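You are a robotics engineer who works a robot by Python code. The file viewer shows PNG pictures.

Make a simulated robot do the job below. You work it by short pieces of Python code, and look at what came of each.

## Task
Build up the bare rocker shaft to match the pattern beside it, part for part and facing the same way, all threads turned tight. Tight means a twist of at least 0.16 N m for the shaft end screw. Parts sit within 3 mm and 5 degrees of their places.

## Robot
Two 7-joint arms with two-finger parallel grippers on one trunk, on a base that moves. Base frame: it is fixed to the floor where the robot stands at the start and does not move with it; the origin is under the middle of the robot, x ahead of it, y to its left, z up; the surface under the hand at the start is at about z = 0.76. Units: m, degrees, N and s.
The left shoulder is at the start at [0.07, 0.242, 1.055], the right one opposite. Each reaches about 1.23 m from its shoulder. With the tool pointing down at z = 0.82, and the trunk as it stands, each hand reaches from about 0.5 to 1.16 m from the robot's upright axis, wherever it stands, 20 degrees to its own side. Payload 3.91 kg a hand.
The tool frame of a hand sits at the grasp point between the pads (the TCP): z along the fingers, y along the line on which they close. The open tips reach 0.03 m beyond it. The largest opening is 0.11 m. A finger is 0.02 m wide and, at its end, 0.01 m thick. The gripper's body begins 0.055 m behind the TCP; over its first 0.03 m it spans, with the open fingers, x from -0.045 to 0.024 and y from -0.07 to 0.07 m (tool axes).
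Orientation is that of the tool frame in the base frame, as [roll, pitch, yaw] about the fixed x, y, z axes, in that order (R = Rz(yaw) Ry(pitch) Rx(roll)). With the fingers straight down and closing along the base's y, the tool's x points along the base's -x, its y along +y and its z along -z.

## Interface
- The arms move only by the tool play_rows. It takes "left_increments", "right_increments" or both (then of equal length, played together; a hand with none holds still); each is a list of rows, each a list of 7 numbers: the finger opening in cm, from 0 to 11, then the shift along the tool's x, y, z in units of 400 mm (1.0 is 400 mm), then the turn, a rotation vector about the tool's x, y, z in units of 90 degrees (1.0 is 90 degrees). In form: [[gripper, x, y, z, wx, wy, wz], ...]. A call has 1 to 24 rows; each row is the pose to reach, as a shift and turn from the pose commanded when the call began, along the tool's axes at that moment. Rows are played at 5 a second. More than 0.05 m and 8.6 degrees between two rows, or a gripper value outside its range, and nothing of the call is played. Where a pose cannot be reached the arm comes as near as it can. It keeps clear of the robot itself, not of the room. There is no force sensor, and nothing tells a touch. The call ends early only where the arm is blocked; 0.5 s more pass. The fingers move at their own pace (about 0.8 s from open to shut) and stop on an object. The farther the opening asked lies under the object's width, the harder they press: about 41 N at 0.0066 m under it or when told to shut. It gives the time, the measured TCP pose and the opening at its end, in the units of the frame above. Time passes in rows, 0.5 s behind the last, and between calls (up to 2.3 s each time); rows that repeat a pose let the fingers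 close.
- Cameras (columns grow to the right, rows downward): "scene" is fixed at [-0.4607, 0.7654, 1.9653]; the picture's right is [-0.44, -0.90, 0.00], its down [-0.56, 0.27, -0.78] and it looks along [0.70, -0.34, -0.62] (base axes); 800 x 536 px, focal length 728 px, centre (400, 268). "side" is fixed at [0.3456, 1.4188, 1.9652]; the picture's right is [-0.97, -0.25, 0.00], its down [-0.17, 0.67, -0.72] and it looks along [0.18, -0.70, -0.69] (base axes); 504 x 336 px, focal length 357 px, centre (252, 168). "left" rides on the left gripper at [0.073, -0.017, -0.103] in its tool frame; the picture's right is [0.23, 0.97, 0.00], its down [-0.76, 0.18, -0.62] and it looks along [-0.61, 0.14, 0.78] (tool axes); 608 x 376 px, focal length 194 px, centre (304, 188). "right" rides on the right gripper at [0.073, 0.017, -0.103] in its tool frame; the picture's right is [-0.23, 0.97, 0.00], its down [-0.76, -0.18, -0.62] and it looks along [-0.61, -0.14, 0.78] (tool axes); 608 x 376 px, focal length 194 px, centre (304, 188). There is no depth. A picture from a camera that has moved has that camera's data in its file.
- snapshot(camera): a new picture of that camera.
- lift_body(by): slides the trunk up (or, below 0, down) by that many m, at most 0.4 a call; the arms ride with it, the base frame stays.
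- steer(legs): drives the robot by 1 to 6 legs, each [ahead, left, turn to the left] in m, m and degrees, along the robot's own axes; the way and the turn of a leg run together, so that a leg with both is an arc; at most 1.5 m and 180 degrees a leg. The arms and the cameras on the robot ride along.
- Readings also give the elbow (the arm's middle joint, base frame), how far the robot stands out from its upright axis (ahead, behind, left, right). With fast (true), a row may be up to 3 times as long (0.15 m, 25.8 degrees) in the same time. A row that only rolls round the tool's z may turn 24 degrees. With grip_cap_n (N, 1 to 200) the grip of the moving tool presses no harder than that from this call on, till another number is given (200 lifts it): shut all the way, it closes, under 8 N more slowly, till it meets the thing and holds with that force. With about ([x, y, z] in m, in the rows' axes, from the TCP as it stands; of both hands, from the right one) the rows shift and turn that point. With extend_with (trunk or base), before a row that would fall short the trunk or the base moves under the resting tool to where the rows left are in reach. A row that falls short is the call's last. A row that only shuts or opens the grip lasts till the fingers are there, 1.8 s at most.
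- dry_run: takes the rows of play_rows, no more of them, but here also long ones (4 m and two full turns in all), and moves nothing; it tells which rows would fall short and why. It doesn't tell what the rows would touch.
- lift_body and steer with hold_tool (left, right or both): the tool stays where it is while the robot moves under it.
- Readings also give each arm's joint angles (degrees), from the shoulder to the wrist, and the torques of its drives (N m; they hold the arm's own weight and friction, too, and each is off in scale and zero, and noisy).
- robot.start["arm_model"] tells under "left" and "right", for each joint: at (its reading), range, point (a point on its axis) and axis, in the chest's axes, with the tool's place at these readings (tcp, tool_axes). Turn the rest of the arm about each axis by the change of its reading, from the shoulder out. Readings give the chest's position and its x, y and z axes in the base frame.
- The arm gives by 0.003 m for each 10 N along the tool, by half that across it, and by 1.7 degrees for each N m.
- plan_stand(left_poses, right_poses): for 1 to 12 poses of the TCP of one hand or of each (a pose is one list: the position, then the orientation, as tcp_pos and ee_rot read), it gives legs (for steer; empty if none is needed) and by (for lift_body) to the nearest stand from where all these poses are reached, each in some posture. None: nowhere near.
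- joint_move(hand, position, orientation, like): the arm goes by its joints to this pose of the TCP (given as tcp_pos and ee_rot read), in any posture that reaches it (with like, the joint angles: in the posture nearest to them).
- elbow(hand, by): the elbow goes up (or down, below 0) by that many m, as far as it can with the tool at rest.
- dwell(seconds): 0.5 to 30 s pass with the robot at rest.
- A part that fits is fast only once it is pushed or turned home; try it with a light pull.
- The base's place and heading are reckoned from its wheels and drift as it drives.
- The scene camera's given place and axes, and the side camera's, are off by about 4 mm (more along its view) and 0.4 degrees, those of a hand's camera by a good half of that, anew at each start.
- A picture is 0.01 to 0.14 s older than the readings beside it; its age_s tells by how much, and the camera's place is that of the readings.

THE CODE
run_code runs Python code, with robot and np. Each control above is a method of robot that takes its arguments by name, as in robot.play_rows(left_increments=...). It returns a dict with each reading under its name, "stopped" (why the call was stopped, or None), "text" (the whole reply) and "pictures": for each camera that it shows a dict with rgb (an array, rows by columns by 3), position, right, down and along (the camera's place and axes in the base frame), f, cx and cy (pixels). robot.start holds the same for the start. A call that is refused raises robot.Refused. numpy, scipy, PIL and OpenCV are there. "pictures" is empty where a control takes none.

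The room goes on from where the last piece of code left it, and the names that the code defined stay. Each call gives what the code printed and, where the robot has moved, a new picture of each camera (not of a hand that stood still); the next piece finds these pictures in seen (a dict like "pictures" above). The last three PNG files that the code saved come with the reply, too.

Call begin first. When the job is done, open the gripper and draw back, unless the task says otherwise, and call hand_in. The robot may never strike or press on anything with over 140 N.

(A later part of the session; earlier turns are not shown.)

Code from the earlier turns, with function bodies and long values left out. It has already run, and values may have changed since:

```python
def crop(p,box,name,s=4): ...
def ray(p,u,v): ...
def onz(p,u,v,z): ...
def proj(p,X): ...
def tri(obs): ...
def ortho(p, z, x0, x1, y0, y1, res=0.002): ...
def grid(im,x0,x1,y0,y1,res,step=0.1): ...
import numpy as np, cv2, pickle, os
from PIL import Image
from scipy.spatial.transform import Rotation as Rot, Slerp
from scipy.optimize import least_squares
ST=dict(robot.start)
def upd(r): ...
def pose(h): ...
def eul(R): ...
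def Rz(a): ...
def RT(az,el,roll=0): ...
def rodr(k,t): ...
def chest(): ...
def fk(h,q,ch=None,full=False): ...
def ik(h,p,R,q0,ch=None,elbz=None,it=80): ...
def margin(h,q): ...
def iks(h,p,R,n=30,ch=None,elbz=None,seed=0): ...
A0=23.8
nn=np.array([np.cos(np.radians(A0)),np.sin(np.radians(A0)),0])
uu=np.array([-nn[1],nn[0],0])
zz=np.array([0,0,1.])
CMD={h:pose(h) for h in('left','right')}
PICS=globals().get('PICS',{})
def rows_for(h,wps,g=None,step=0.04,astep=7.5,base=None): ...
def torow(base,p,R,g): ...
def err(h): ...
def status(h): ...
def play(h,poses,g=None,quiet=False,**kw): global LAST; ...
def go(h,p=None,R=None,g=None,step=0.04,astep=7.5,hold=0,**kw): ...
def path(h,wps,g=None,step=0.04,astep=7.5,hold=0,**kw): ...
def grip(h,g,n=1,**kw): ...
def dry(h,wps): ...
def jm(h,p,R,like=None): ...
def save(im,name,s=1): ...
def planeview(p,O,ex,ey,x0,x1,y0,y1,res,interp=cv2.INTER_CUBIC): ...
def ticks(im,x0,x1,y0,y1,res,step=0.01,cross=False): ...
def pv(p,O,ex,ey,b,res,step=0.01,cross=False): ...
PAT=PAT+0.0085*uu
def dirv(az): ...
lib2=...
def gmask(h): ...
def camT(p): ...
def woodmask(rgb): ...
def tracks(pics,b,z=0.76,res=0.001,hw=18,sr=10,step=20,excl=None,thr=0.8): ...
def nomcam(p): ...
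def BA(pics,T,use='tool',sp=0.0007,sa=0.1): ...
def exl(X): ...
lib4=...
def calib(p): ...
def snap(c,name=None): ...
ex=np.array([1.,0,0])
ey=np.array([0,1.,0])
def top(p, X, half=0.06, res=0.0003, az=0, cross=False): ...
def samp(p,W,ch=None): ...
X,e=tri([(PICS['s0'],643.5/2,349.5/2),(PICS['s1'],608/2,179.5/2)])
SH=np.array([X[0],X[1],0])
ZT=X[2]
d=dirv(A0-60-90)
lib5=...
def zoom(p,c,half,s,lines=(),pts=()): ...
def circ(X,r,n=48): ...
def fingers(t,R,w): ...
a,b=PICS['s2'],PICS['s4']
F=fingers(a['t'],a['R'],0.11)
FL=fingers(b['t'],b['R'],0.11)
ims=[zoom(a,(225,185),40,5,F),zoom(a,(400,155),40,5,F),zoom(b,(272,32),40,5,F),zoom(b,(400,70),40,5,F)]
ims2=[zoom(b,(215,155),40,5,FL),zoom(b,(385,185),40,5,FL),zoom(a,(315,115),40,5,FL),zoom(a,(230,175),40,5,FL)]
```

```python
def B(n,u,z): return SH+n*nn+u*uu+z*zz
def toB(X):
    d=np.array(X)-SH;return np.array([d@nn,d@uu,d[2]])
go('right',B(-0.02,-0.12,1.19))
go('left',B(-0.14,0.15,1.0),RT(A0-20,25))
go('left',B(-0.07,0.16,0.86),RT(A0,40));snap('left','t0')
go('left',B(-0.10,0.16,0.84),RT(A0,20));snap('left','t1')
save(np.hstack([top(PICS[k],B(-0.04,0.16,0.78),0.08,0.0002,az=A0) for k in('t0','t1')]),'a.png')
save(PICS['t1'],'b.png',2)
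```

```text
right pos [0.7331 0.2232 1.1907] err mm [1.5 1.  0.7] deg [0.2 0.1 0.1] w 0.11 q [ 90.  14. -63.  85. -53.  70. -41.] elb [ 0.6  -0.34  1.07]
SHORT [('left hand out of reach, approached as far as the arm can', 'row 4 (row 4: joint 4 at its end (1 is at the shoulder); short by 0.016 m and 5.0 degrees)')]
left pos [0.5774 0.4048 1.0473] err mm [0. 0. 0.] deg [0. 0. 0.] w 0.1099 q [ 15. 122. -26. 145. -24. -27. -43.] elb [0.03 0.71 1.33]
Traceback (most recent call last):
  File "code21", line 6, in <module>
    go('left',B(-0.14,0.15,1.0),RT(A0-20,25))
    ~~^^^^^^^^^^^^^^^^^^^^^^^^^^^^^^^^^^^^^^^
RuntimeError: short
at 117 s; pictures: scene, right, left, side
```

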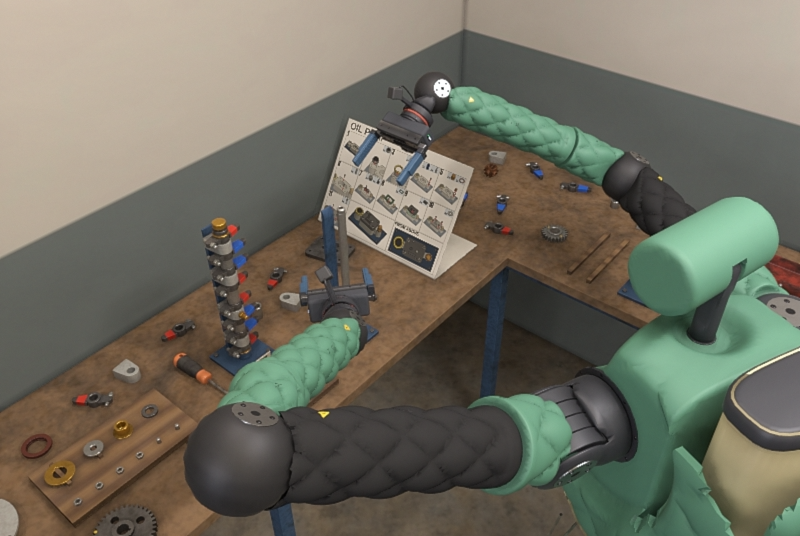

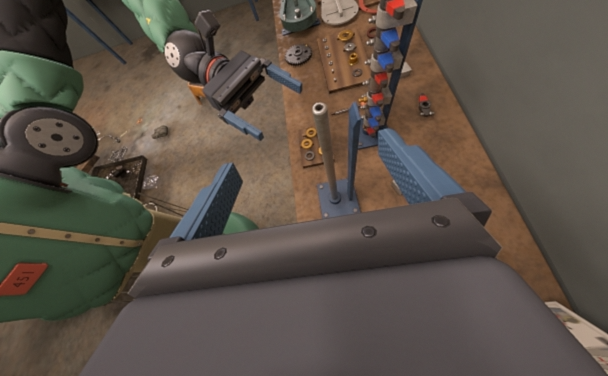

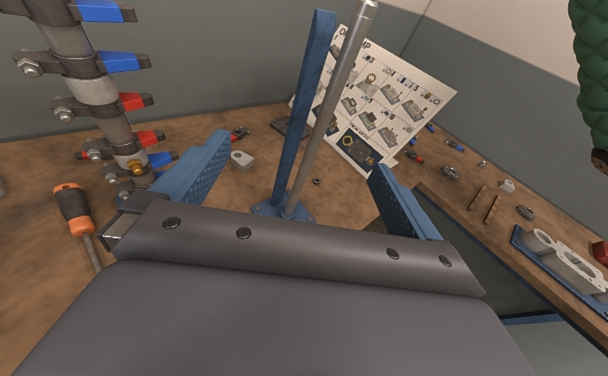

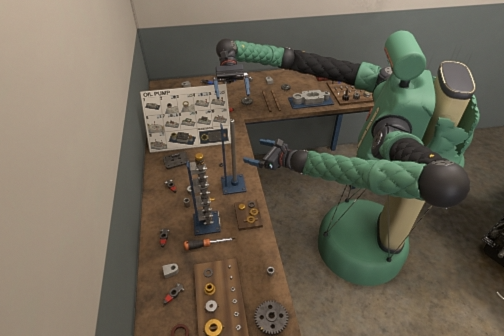

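```python
lib2=lib2.replace("""        r=upd(robot.play_rows(""","""        if check and (len(ch)>2):
            d=robot.dry_run(**{h+'_increments':rows})
            if 'every row is in reach' not in d['text']:
                print('DRY',d['text'][:700]);status(h);raise RuntimeError('dry')
        r=upd(robot.play_rows(""").replace("def play(h,poses,g=None,quiet=False,**kw)","def play(h,poses,g=None,quiet=False,check=True,**kw)")
_c=CMD;exec(lib2);exec(lib4);CMD=_c;open('lib2.py','w').write(lib2)
def basepose(): return np.array(ST['robot x, y, heading'],float)
def steer(legs):
    old={h:pose(h) for h in CMD};b0=basepose()
    r=upd(robot.steer(legs=legs));b1=basepose()
    print('steer',r['stopped'],b1)
    Q=Rz(b1[2]-b0[2])
    for h in CMD:
        p,R=CMD[h];CMD[h]=(Q@(p-[b0[0],b0[1],0])+[b1[0],b1[1],0],Q@R);status(h)
    return r
def lift(by):
    r=upd(robot.lift_body(by=by));print('lift',r['stopped'],ST['chest position'])
    for h in CMD:
        p,R=CMD[h];CMD[h]=(p+[0,0,by],R);status(h)
go('right',np.array([0.74,-0.08,1.24]),RT(85,30))
r=steer([[0,0,22]])
```

```text
right pos [ 0.7398 -0.0798  1.2398] err mm [-0.2  0.2 -0.2] deg [0.1 0.2 0.4] w 0.11 q [ 92.  45. -61. 103. -57.  64. -24.] elb [ 0.47 -0.6   1.09]
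steer None [ 0.0018 -0.0013 21.6   ]
left pos [0.3875 0.5879 1.0482] err mm [-3.6  3.   0.9] deg [-0.1 -0.  -0.2] w 0.1099 q [ 16. 122. -26. 144. -24. -26. -44.] elb [-0.24  0.67  1.32]
right pos [0.7176 0.1973 1.2404] err mm [-2.4  3.9  0.4] deg [-0.3  0.2 -0.3] w 0.11 q [ 93.  45. -61. 103. -57.  64. -24.] elb [ 0.66 -0.39  1.09]
at 121 s; pictures: scene, right, left, side
```

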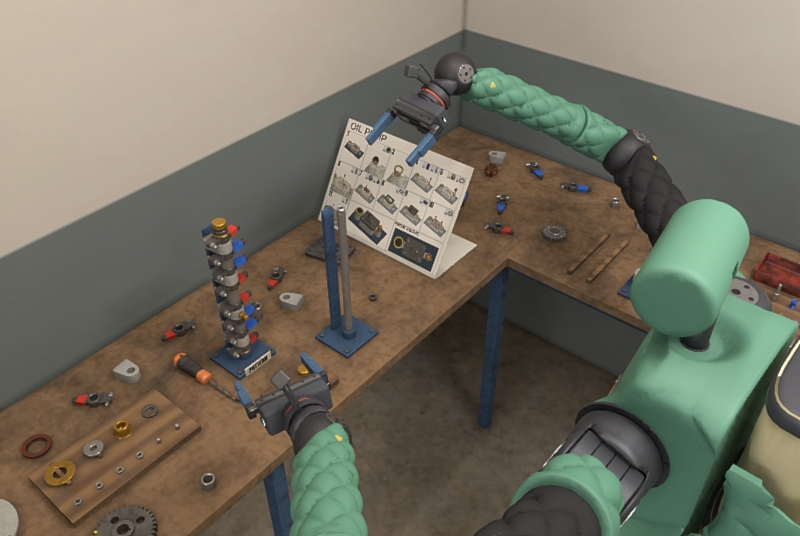

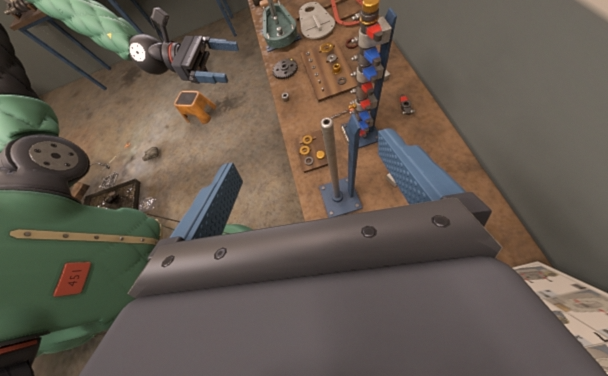

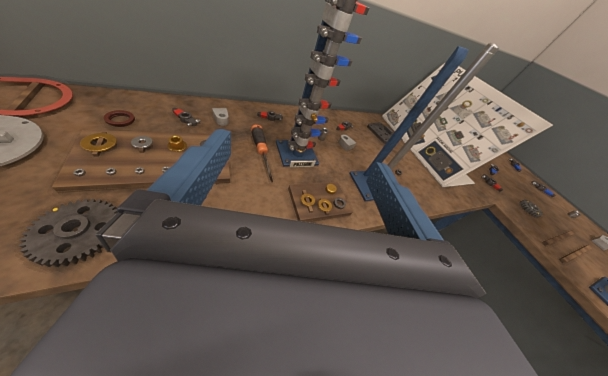

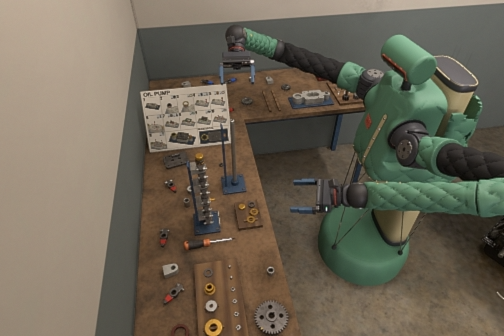

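```python
def sync(h,p=None,R=None):
    p0,R0=pose(h);jm(h,p0 if p is None else p,R0 if R is None else R,like=ST[h+'_joint angles'])
sync('right');sync('left',B(-0.15,0.25,1.03),RT(A0,25))
go('left',B(-0.07,0.16,0.86),RT(A0,40));snap('left','t0')
go('left',B(-0.10,0.16,0.84),RT(A0,20));snap('left','t1')
save(np.hstack([top(PICS[k],B(-0.04,0.16,0.78),0.08,0.0002,az=A0) for k in('t0','t1')]),'a.png')
save(PICS['t1'],'b.png',2)
```

```text
right pos [0.7177 0.1976 1.2398] err mm [ 0.1  0.3 -0.6] deg [-0.3 -0.1 -0. ] w 0.11 q [117.  49. -93. 103. -36.  51. -38.] elb [ 0.61 -0.43  1.22]
Traceback (most recent call last):
  File "code23", line 4, in <module>
    sync('right');sync('left',B(-0.15,0.25,1.03),RT(A0,25))
                  ~~~~^^^^^^^^^^^^^^^^^^^^^^^^^^^^^^^^^^^^^
  File "code23", line 3, in sync
    p0,R0=pose(h);jm(h,p0 if p is None else p,R0 if R is None else R,like=ST[h+'_joint angles'])
                  ~~^^^^^^^^^^^^^^^^^^^^^^^^^^^^^^^^^^^^^^^^^^^^^^^^^^^^^^^^^^^^^^^^^^^^^^^^^^^^
Refused: it found no way there; nothing moved
at 123 s; pictures: scene, side
```

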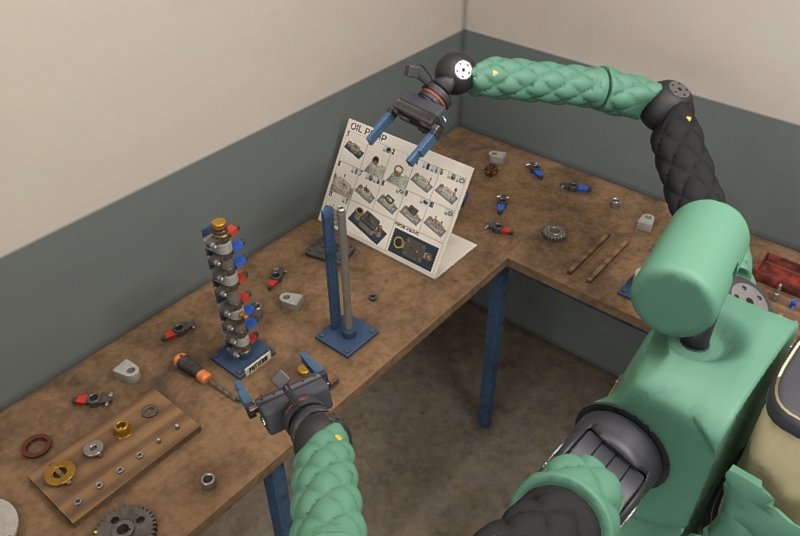

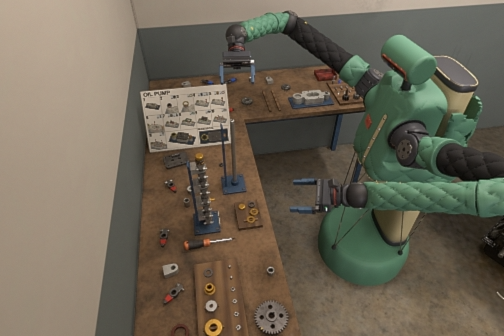

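```python
CMD['left']=pose('left')
go('left',B(-0.10,0.20,1.0),RT(A0,35))
try: sync('left')
except Exception as e: print(e)
go('left',B(-0.07,0.16,0.86),RT(A0,40));snap('left','t0')
go('left',B(-0.10,0.16,0.84),RT(A0,20));snap('left','t1')
save(np.hstack([top(PICS[k],B(-0.04,0.16,0.78),0.08,0.0002,az=A0) for k in('t0','t1')]),'a.png')
save(PICS['t1'],'b.png',2)
```

```text
DRY left hand would fall short: row 1, 2 (row 1: joint 4 at its end (1 is at the shoulder); short by 0.024 m and 4.0 degrees; another posture of the arm reaches the last pose; with extend_with the robot looks for a place from which the rows are in reach)
left pos [0.3888 0.5865 1.0485] err mm [0. 0. 0.] deg [0. 0. 0.] w 0.1099 q [ 16. 122. -26. 144. -23. -26. -44.] elb [-0.23  0.67  1.32]
Traceback (most recent call last):
  File "code24", line 3, in <module>
    go('left',B(-0.10,0.20,1.0),RT(A0,35))
    ~~^^^^^^^^^^^^^^^^^^^^^^^^^^^^^^^^^^^^
RuntimeError: dry
at 123 s; pictures: scene, side
```

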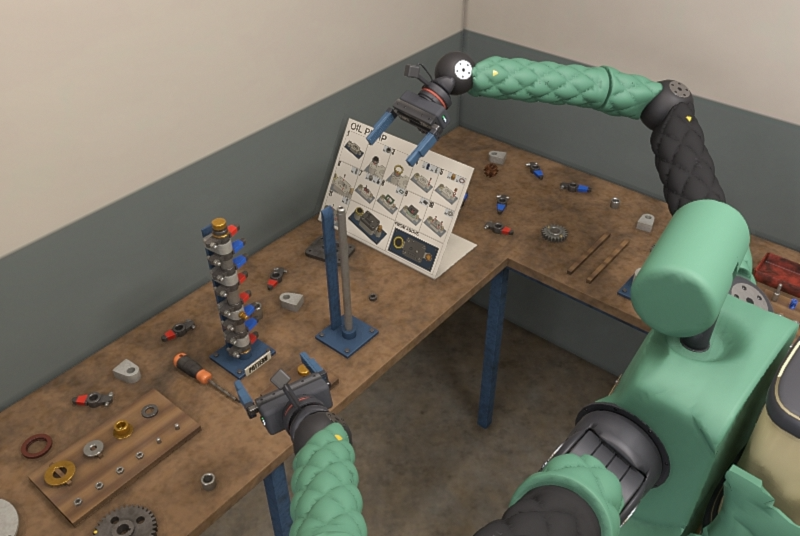

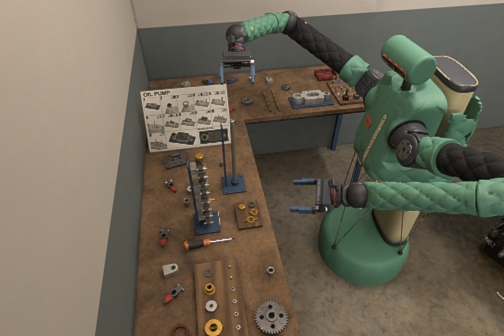

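```python
for row in([11,0,0,0,0,0,0],[11,0,0,0.05,0,0,0],[11,0,0,0.12,0,0,0],[11,-0.05,0,0.1,0,0,0],[11,0,0,0.1,0,-0.05,0]):
    print(row,robot.dry_run(left_increments=[row])['text'][:200])
print(pose('left'))
```

```text
[11, 0, 0, 0, 0, 0, 0] every row is in reach
[11, 0, 0, 0.05, 0, 0, 0] every row is in reach
[11, 0, 0, 0.12, 0, 0, 0] every row is in reach
[11, -0.05, 0, 0.1, 0, 0, 0] every row is in reach
[11, 0, 0, 0.1, 0, -0.05, 0] every row is in reach
(array([0.3888, 0.5865, 1.0485]), array([[ 0.2009,  0.0703,  0.9771],
       [ 0.0535, -0.9967,  0.0608],
       [ 0.9781,  0.04  , -0.204 ]]))
at 123 s; pictures: scene, side
```

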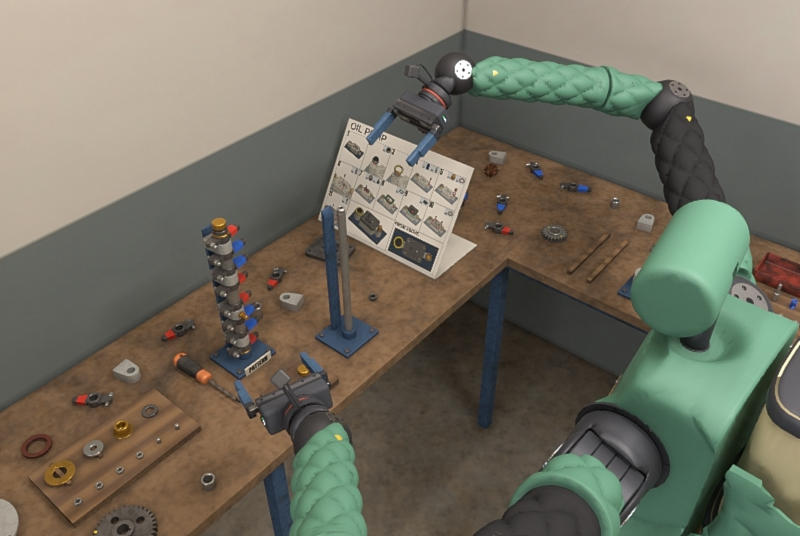

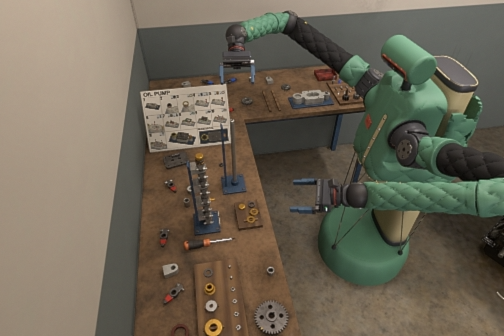

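```python
go('left',pose('left')[0]+np.array([0.11,0.0,-0.02]))
go('left',B(-0.06,0.19,1.0),RT(A0,35))
try: sync('left')
except Exception as e: print(e)
go('left',B(-0.07,0.16,0.86),RT(A0,40));snap('left','t0')
go('left',B(-0.10,0.16,0.84),RT(A0,20));snap('left','t1')
save(np.hstack([top(PICS[k],B(-0.04,0.16,0.78),0.08,0.0002,az=A0) for k in('t0','t1')]),'a.png')
save(PICS['t1'],'b.png',2)
```

```text
left pos [0.4983 0.5873 1.028 ] err mm [-0.5  0.8 -0.5] deg [0. 0. 0.] w 0.1099 q [-12. 119.   1. 136. -15. -32. -50.] elb [-0.11  0.73  1.3 ]
left pos [0.568  0.4914 0.9998] err mm [-1.9  1.7 -0.2] deg [0.1 0.  0.1] w 0.1099 q [-27. 146.  20. 134.  39. -45. -60.] elb [0.09 0.61 1.45]
left pos [0.5682 0.4911 0.9991] err mm [ 0.2 -0.3 -0.7] deg [0. 0. 0.] w 0.1099 q [-27. 146.  20. 134.  39. -45. -60.] elb [0.09 0.61 1.45]
left pos [0.5711 0.4586 0.8587] err mm [-1.7  0.4 -1.3] deg [-0.   0.2 -0.1] w 0.1099 q [-50. 139.  34. 133.  33. -58. -63.] elb [0.18 0.69 1.3 ]
left pos [0.5445 0.4462 0.8401] err mm [-0.9  0.1  0.1] deg [-0.2  0.  -0.1] w 0.1099 q [-60. 138.  33. 138.   4. -79. -51.] elb [0.2  0.71 1.24]
at 130 s; pictures: scene, left, side, a.png, b.png
```

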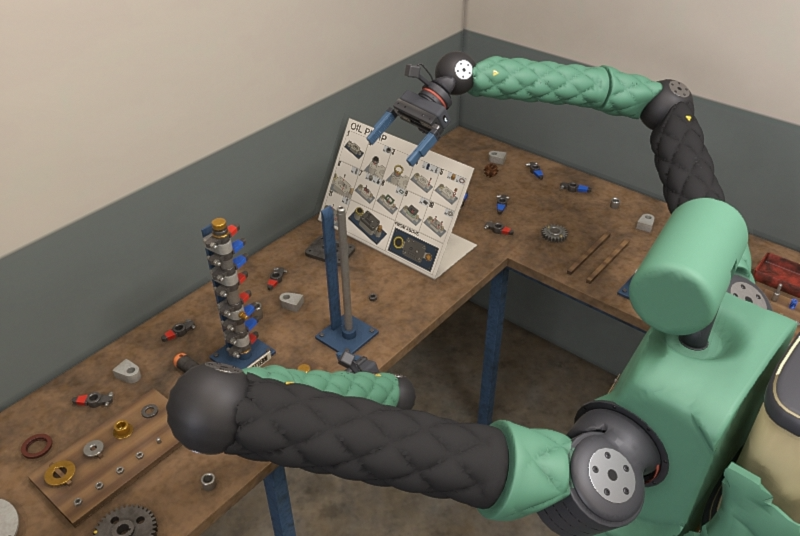

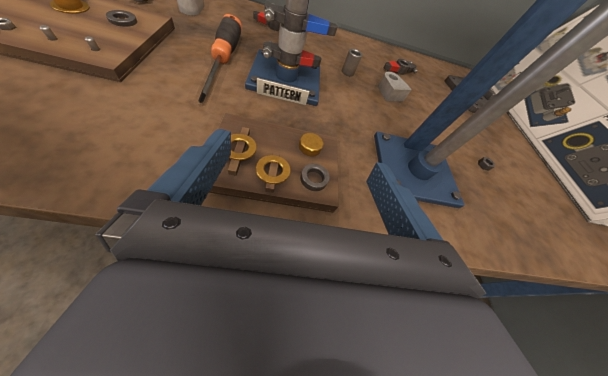

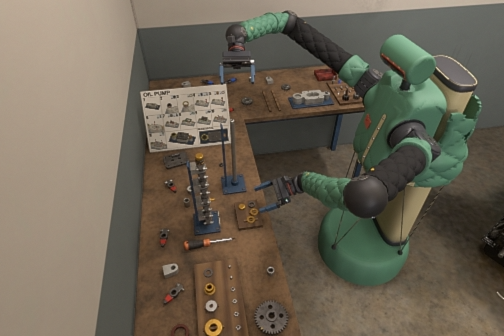

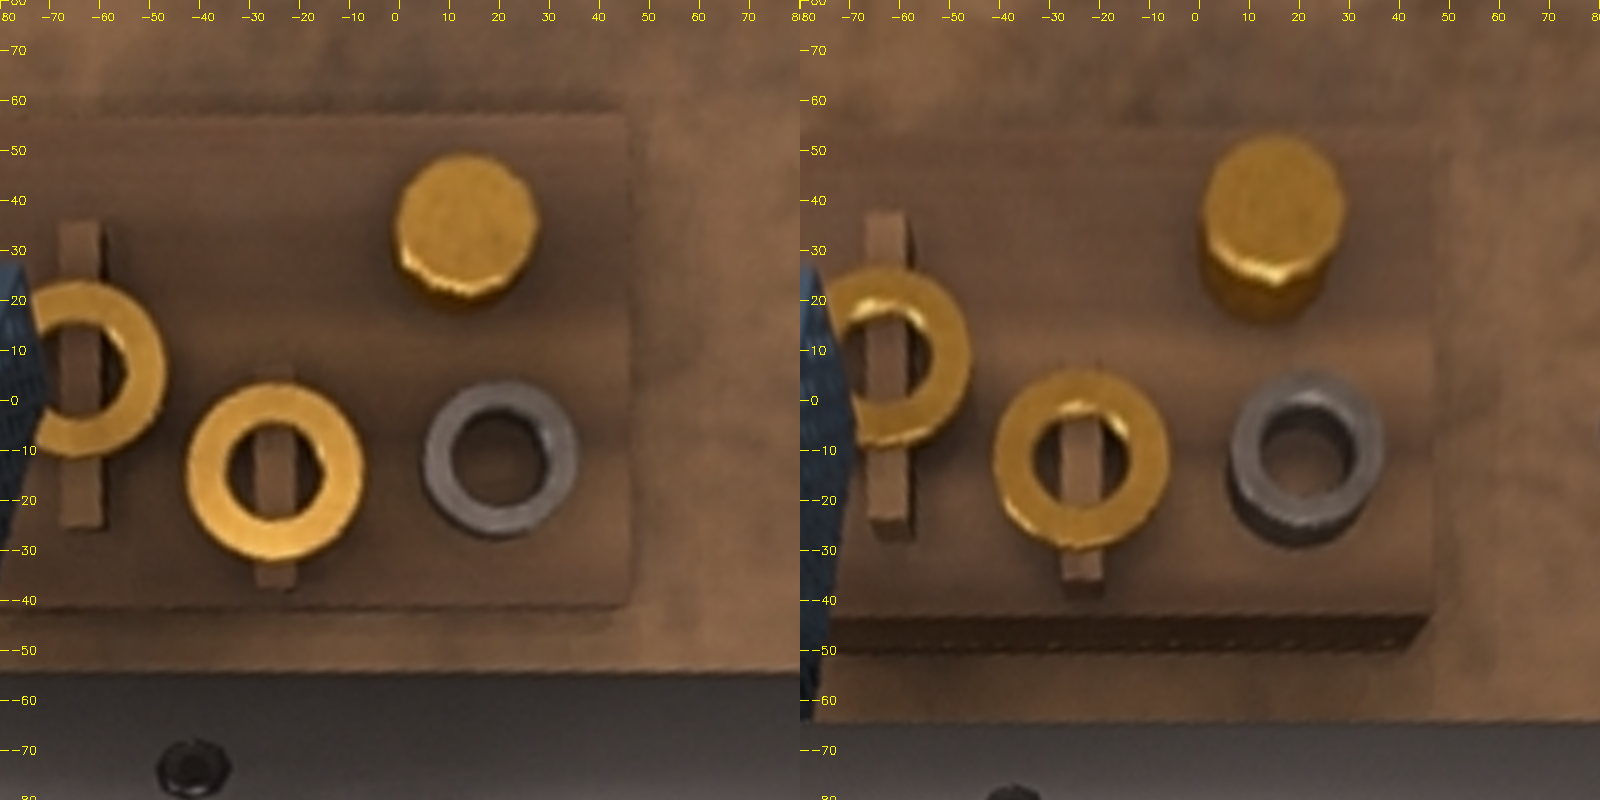

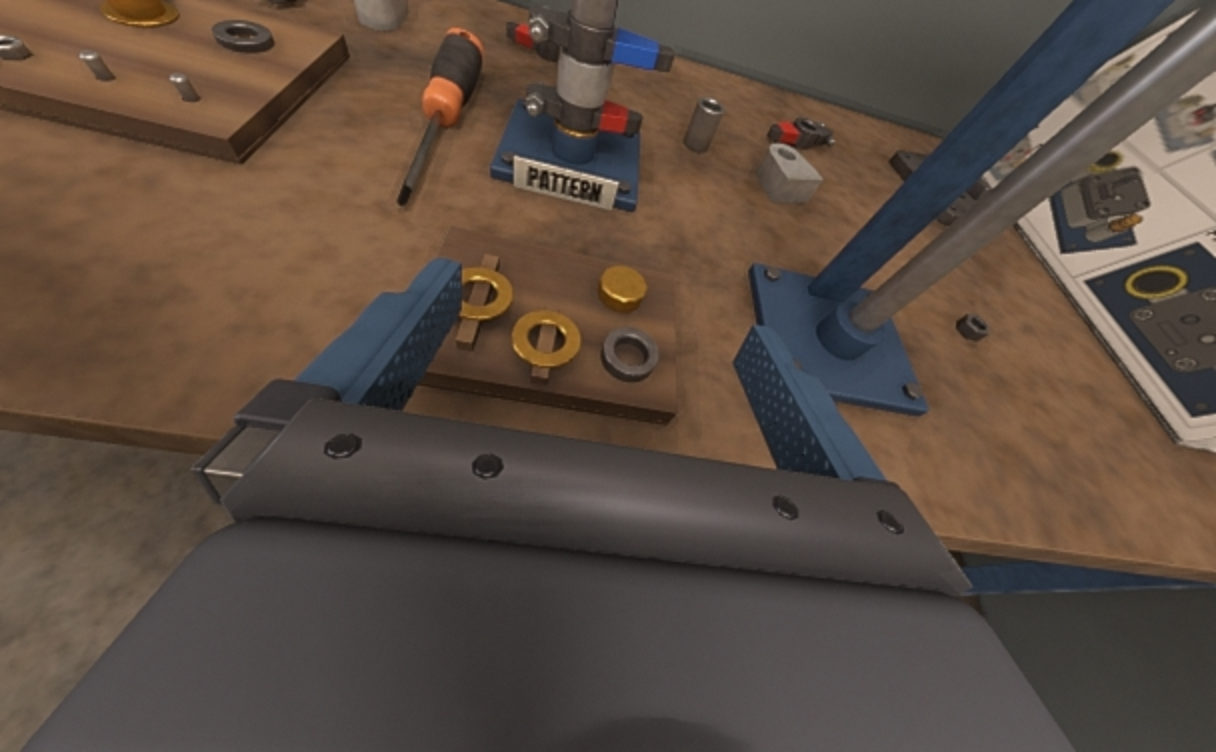

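```python
lib6=r'''
def edgepts(p,X,r,w=0.002,ang=None,nrm=None):
    a=np.radians(np.arange(0,360,5) if ang is None else ang)
    d=np.stack([np.cos(a),np.sin(a),0*a],1);rs=np.arange(-w,w+1e-9,0.0001)
    from scipy.ndimage import gaussian_filter1d as g1
    I=samp(p,np.array(X)+d[:,None,:]*(r+rs)[None,:,None])
    I=np.sqrt(np.maximum(I,0)+5)
    G=np.linalg.norm(g1(I,3,axis=1,order=1,mode='nearest'),axis=2)
    k=G.argmax(1);ok=(k>1)&(k<len(rs)-2)
    return (np.array(X)+d*(r+rs[k])[:,None])[ok],G.max(1)[ok]
def coarse(p,X,radii,sr=0.008,ang=None):
    res=0.0004;H=max(radii)+sr+0.003
    im=planeview(p,np.array(X,float),ex,ey,-H,H,-H,H,res).astype(np.float32)
    im=cv2.GaussianBlur(np.sqrt(im+5),(0,0),1.2)
    gx=cv2.Sobel(im,cv2.CV_32F,1,0);gy=-cv2.Sobel(im,cv2.CV_32F,0,1)
    n=im.shape[0];m=int(sr/res);c=int(round(H/res));sc=np.zeros((2*m+1,2*m+1))
    for r in radii:
        for a in np.radians(np.arange(0,360,6) if ang is None else ang):
            i=int(round(c-0.5-r*np.sin(a)/res));j=int(round(c-0.5+r*np.cos(a)/res))
            g=np.linalg.norm(gx[i-m:i+m+1,j-m:j+m+1]*np.cos(a)+gy[i-m:i+m+1,j-m:j+m+1]*np.sin(a),axis=2)
            sc+=np.sqrt(g)
    i,j=np.unravel_index(sc.argmax(),sc.shape)
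    return np.array(X,float)+res*np.array([j-m,m-i,0])
def fitc(p,X,radii,sr=0.008,ang=None,free=True,w=0.0012):
    X=np.array(X,float)
    if sr: X=coarse(p,X,radii,sr,ang)
    rr=np.array(radii,float)
    for it in range(3):
        E=[edgepts(p,X,r,w,ang) for r in rr]
        def f(x):
            o=[]
            for k,(e,g) in enumerate(E):
                wt=np.minimum(g/np.median(g),1.3)
                o.append(wt*(np.linalg.norm(e[:,:2]-x[:2],axis=1)-x[2+k])/0.0002)
            return np.concatenate(o+[(x[2:]-radii)/(0.0003 if free else 0.00001)])
        s=least_squares(f,np.r_[X[:2],rr],loss='cauchy',x_scale=0.001)
        X[:2]=s.x[:2];rr=s.x[2:]
    return X,rr,np.mean(np.abs(s.fun)<1.5)
def tric(pics,X,radii,sr=0.006,it=2):
    X=np.array(X,float)
    for k in range(it):
        ob=[];info=[]
        for p in pics:
            c,rr,q=fitc(p,X,radii,sr);ob.append((p,*proj(p,c)));info.append((np.round(rr*2000,1),round(q,2)))
        X,e=tri(ob)
    return X,np.round(e,2),info
def elbow(h,by):
    r=upd(robot.elbow(hand=h,by=by));status(h)
def elbow_to(h,z):
    d=z-ST[h+'_elbow'][2]
    if abs(d)>0.02: elbow(h,float(d))
'''
open('lib6.py','w').write(lib6);exec(lib6)
go('left',B(-0.07,0.21,0.86),RT(A0,30))
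elbow_to('left',1.08)
go('left',B(-0.06,0.22,0.825),RT(A0,30));snap('left','t2')
go('left',B(-0.04,0.20,0.83),RT(A0,55));snap('left','t3')
pp=[PICS[k] for k in('t0','t1','t2','t3')]
for nm,X,rad,q in(('W1',B(-0.0335,0.224,0.78),[0.00975,0.0175],pp[1:]),('W2',B(-0.054,0.185,0.78),[0.00975,0.0175],pp),('ring',B(-0.0515,0.1395,0.78),[0.0095,0.0155],pp),('screw',B(-0.005,0.146,0.783),[0.014],pp)):
    X,e,i=tric(q,X,rad);print(nm,toB(X),e.ravel(),i)
print('tray corner',toB(tri([(pp[0],*proj(pp[0],B(-0.04-0.0415,0.16-0.0455,0.78))),(pp[1],*proj(pp[1],B(-0.04-0.0432,0.16-0.0468,0.78)))])[0]))
save(np.hstack([top(PICS[k],B(-0.04,0.20,0.78),0.07,0.0002,az=A0) for k in('t2','t3')]),'a.png')
```

```text
left pos [0.5535 0.5052 0.8597] err mm [ 0.8  1.3 -0.3] deg [-0.1  0.2 -0.2] w 0.1099 q [-51. 133.  29. 135.  16. -62. -60.] elb [0.13 0.72 1.27]
left pos [0.5527 0.506  0.8614] err mm [0.  2.1 1.4] deg [-0.   0.2 -0. ] w 0.1099 q [-65. 122.  48. 135.  19. -67. -76.] elb [0.08 0.77 1.16]
left pos [0.5597 0.5179 0.8256] err mm [1.9 0.8 0.6] deg [-0.1  0.2 -0.1] w 0.1099 q [-63. 125.  40. 133.  14. -64. -69.] elb [0.11 0.76 1.18]
left pos [0.584  0.5073 0.8288] err mm [-0.1  0.4 -1.2] deg [ 0.2 -0.  -0.4] w 0.1099 q [-52. 135.  35. 125.  53. -49. -84.] elb [0.15 0.72 1.27]
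W1 [-0.0348  0.2226  0.7841] [-0.44 -0.19 -0.07  0.31  0.57 -0.17] [(array([17.9, 34.4]), np.float64(0.62)), (array([18.8, 34.5]), np.float64(0.8)), (array([19.1, 34.5]), np.float64(0.92))]
W2 [-0.0551  0.1843  0.7848] [ 0.68 -0.22 -0.54 -0.36 -0.47  0.54  0.28  0.12] [(array([18.9, 34.5]), np.float64(0.81)), (array([18.4, 34.2]), np.float64(0.75)), (array([19.2, 34.4]), np.float64(0.66)), (array([19. , 34.3]), np.float64(0.78))]
ring [-0.052   0.1398  0.7825] [ 0.53 -0.11 -0.52 -0.17 -0.28  0.28  0.23  0.11] [(array([20. , 30.5]), np.float64(0.68)), (array([19. , 30.3]), np.float64(0.75)), (array([18.8, 29.9]), np.float64(0.63)), (array([19.3, 30.5]), np.float64(0.75))]
screw [-0.0077  0.1471  0.786 ] [ 0.57 -0.12 -0.28 -0.33 -0.7   0.31  0.33  0.29] [(array([26.9]), np.float64(0.73)), (array([27.5]), np.float64(0.63)), (array([27.9]), np.float64(0.55)), (array([26.4]), np.float64(0.68))]
tray corner [-0.0813  0.1126  0.7764]
at 135 s; pictures: scene, left, side, a.png
```

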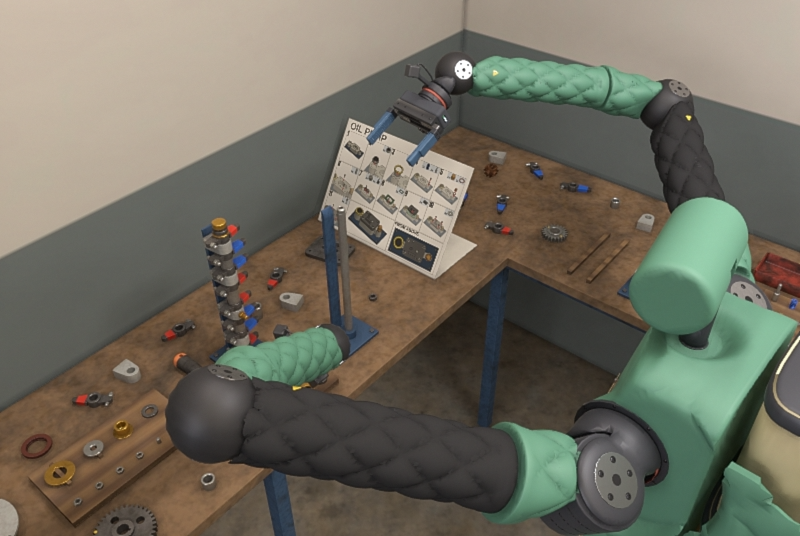

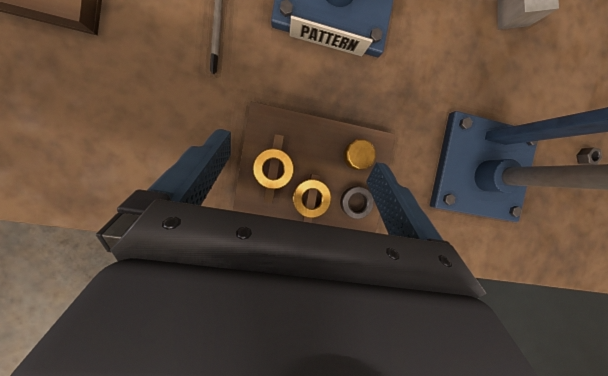

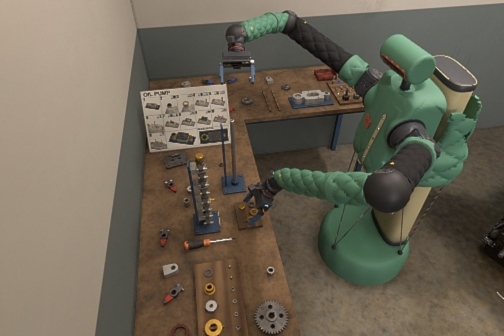

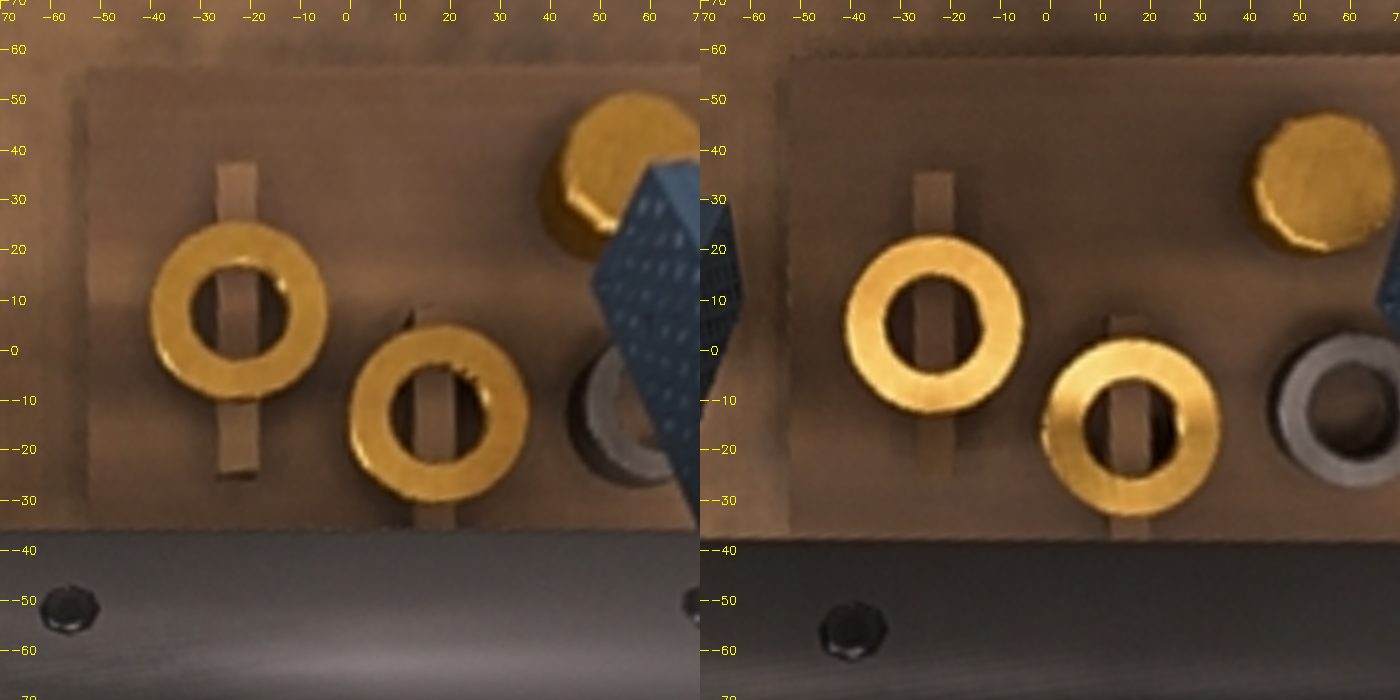

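```python
lib7=r'''
def refine(pics,b,excl=None,fixed=(),z=0.76,**kw):
    T=tracks(pics,b,excl=excl,**kw);n=len(pics)
    I=np.array([i for X,ob in T for i,uv in ob]);UV=np.array([uv for X,ob in T for i,uv in ob]);K=np.array([k for k,(X,ob) in enumerate(T) for _ in ob])
    cnt=np.bincount(K);c0=np.array([camT(p)[0] for p in pics]);C0=np.array([camT(p)[1] for p in pics])
    sp=np.array([1e-6 if i in fixed else 0.0006 for i in range(n)])[:,None]
    def cams(x):
        e=x.reshape(n,6);return c0+e[:,:3],Rot.from_rotvec(e[:,3:]).as_matrix()@C0
    def f(x):
        cs,Cs=cams(x);cs=cs[I];e=x.reshape(n,6)
        d=np.einsum('nij,nj->ni',Cs[I],np.c_[(UV-[304,188])/194.2,np.ones(len(I))])
        s=(z-cs[:,2])/d[:,2];W=(cs+d*s[:,None])[:,:2]
        m=np.stack([np.bincount(K,W[:,j])/cnt for j in(0,1)],1)
        r=(W-m[K])/s[:,None]*194/0.2
        r=r/np.sqrt(1+(r**2).sum(1,keepdims=True)/4)**0.5
        return np.r_[r.ravel(),(e[:,:3]/sp).ravel(),(e[:,3:]/(sp*2)).ravel()]
    s=least_squares(f,np.zeros(6*n),x_scale=0.001);cs,Cs=cams(s.x);out=[]
    for p,c,C in zip(pics,cs,Cs):
        q=dict(p);q['position']=c;q['right'],q['down'],q['along']=C.T;out.append(q)
    print('tracks',len(T),np.bincount(I,minlength=n),'rms',round(np.sqrt((s.fun[:2*len(I)]**2).mean())*0.2,2),'shift mm',np.round(s.x.reshape(n,6)[:,:3]*1000,1).tolist())
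    return out
'''
open('lib7.py','w').write(lib7);exec(lib7)
def extray(X):
    n_,u_,_=toB(X);return -0.1<n_<0.035 and 0.095<u_<0.27
qq=refine(pp,(0.45,0.95,0.15,0.8),excl=extray,hw=12,sr=6,step=10)
for nm,X,rad,q in(('W1',B(-0.0335,0.224,0.784),[0.0095,0.01725],qq[1:]),('W2',B(-0.054,0.185,0.784),[0.0095,0.01725],qq),('ring',B(-0.0515,0.1395,0.782),[0.0095,0.015],qq),('screw',B(-0.005,0.146,0.786),[0.0135],qq)):
    X,e,i=tric(q,X,rad);print(nm,toB(X),e.ravel())
ims=[]
for z in(0.775,0.781):
    ims.append(np.hstack([pv(q,B(0,0,z),-uu,nn,(-0.255,-0.105,-0.095,0.025),0.0003,cross=True) for q in qq[1:]]))
save(np.vstack(ims),'a.png')
save(zoom(qq[1],(272,165),70,8),'b.png')
```

```text
tracks 454 [442 404 424 332] rms 0.1 shift mm [[0.5, -0.1, 0.0], [-0.2, 0.7, 0.5], [-0.1, -0.3, -0.4], [-0.2, -0.3, 0.1]]
W1 [-0.0355  0.2228  0.7858] [-0.04  0.03 -0.03 -0.06  0.07  0.03]
W2 [-0.0554  0.1846  0.786 ] [ 0.07  0.05  0.09 -0.14 -0.19  0.09  0.    0.01]
ring [-0.0513  0.1406  0.7806] [-0.73 -0.19 -0.94  0.83  3.77  0.48 -1.4  -1.42]
screw [-0.0082  0.1475  0.7871] [ 0.01  0.06  0.15 -0.05 -0.33 -0.13  0.11  0.17]
at 135 s; pictures: a.png, b.png
```

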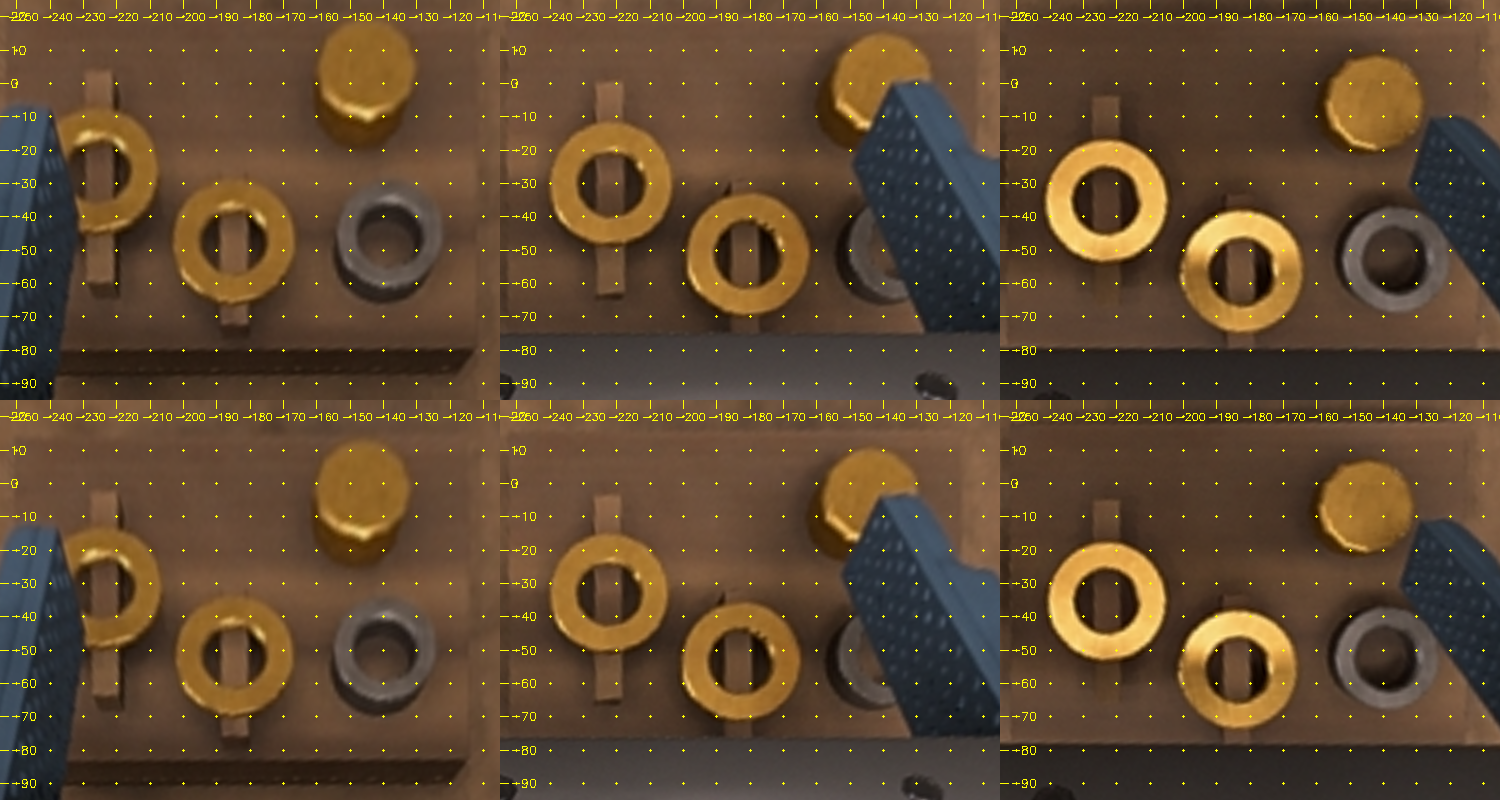

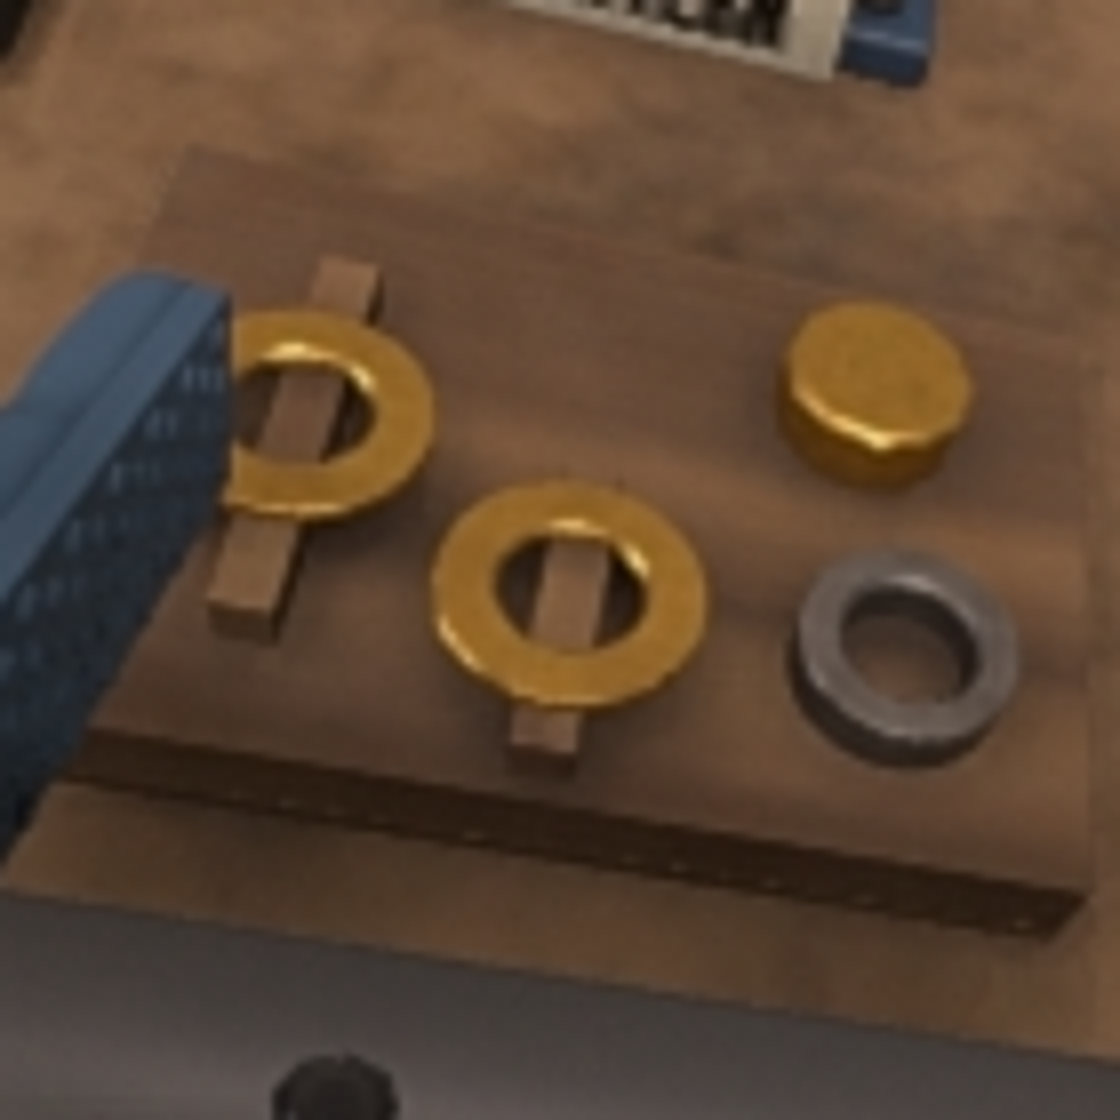

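```python
lib8=r'''
def shaftoff(p,z0,z1,S=None,r=0.0085,w=0.004):
    from scipy.ndimage import gaussian_filter1d as g1
    S=SH if S is None else S
    v=S-p['position'];v[2]=0;v/=np.linalg.norm(v);lat=np.array([v[1],-v[0],0])
    zs=np.linspace(z0,z1,40);ls=np.arange(-r-w,r+w+1e-9,0.0001)
    I=np.sqrt(samp(p,S+zs[:,None,None]*zz+ls[None,:,None]*lat)+5)
    G=np.linalg.norm(g1(I,4,axis=1,order=1,mode='nearest'),axis=2);G=np.median(G,0)
    best=None
    for dn in range(int(2*r/0.0001)-8,int(2*r/0.0001)+9):
        s=np.sqrt(G[:-dn]*G[dn:]);k=s.argmax()
        if best is None or s[k]>best[0]:best=(s[k],(ls[k]+ls[k+dn])/2,dn*0.1)
    return lat,best[1],best[2]
'''
open('lib8.py','w').write(lib8);exec(lib8)
go('right',B(0,-0.13,1.20),RT(A0+90,15))
go('right',B(0,-0.125,1.09),RT(A0+90,0));snap('right','o0')
go('left',B(-0.05,0.16,0.95),RT(A0,30))
go('left',B(-0.05,0.10,1.19),RT(A0,30));snap('left','h0')
go('left',B(-0.02,0.0,1.175),RT(A0,30));snap('left','h1')
save(np.hstack([top(PICS['h0'],SH+ZT*zz,0.03,0.00012,az=A0),top(PICS['h1'],SH+ZT*zz,0.03,0.00012,az=A0),pv(PICS['o0'],SH,nn,zz,(-0.03,0.03,1.09,1.15),0.00012)]),'a.png')
for q in qq[1:]: print(shaftoff(q,0.80,0.84,w=0.006))
print(shaftoff(PICS['o0'],1.07,1.12,w=0.006),shaftoff(PICS['o0'],0.98,1.03,w=0.006))
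```

```text
right pos [0.754  0.2211 1.2001] err mm [0.1 0.  0.1] deg [-0.2 -0.1 -0.1] w 0.11 q [102.  47. -84.  98. -25.  48. -56.] elb [ 0.65 -0.41  1.14]
right pos [0.7518 0.2252 1.0905] err mm [-0.1 -0.5  0.5] deg [ 0.1  0.2 -0.2] w 0.11 q [ 82.  48. -74. 102. -16.  40. -74.] elb [ 0.65 -0.42  1.01]
left pos [0.5911 0.4667 0.95  ] err mm [-0.   0.5  0. ] deg [-0.1  0.2  0. ] w 0.1099 q [-48. 134.  41. 134.  31. -64. -69.] elb [0.13 0.72 1.29]
left pos [0.616  0.4117 1.1909] err mm [0.7 0.4 0.9] deg [-0.1  0.3 -0.1] w 0.1099 q [-33. 138.  54. 126.  64. -64. -88.] elb [0.08 0.66 1.39]
left pos [0.6837 0.3308 1.1758] err mm [ 0.6 -1.2  0.8] deg [-0.1  0.2 -0.1] w 0.1099 q [-45. 146.  65. 120.  61. -71. -84.] elb [0.19 0.63 1.38]
(array([-0.3832, -0.9237,  0.    ]), np.float64(0.004899999999999882), 17.2)
(array([-0.6599, -0.7514,  0.    ]), np.float64(0.0026499999999998955), 17.5)
(array([-0.8306, -0.5569,  0.    ]), np.float64(0.0006999999999999073), 17.2)
(array([0.8846, 0.4664, 0.    ]), np.float64(-0.00040000000000008605), 17.8) (array([0.8846, 0.4664, 0.    ]), np.float64(9.999999999991092e-05), 17.8)
at 144 s; pictures: scene, right, left, side, a.png
```

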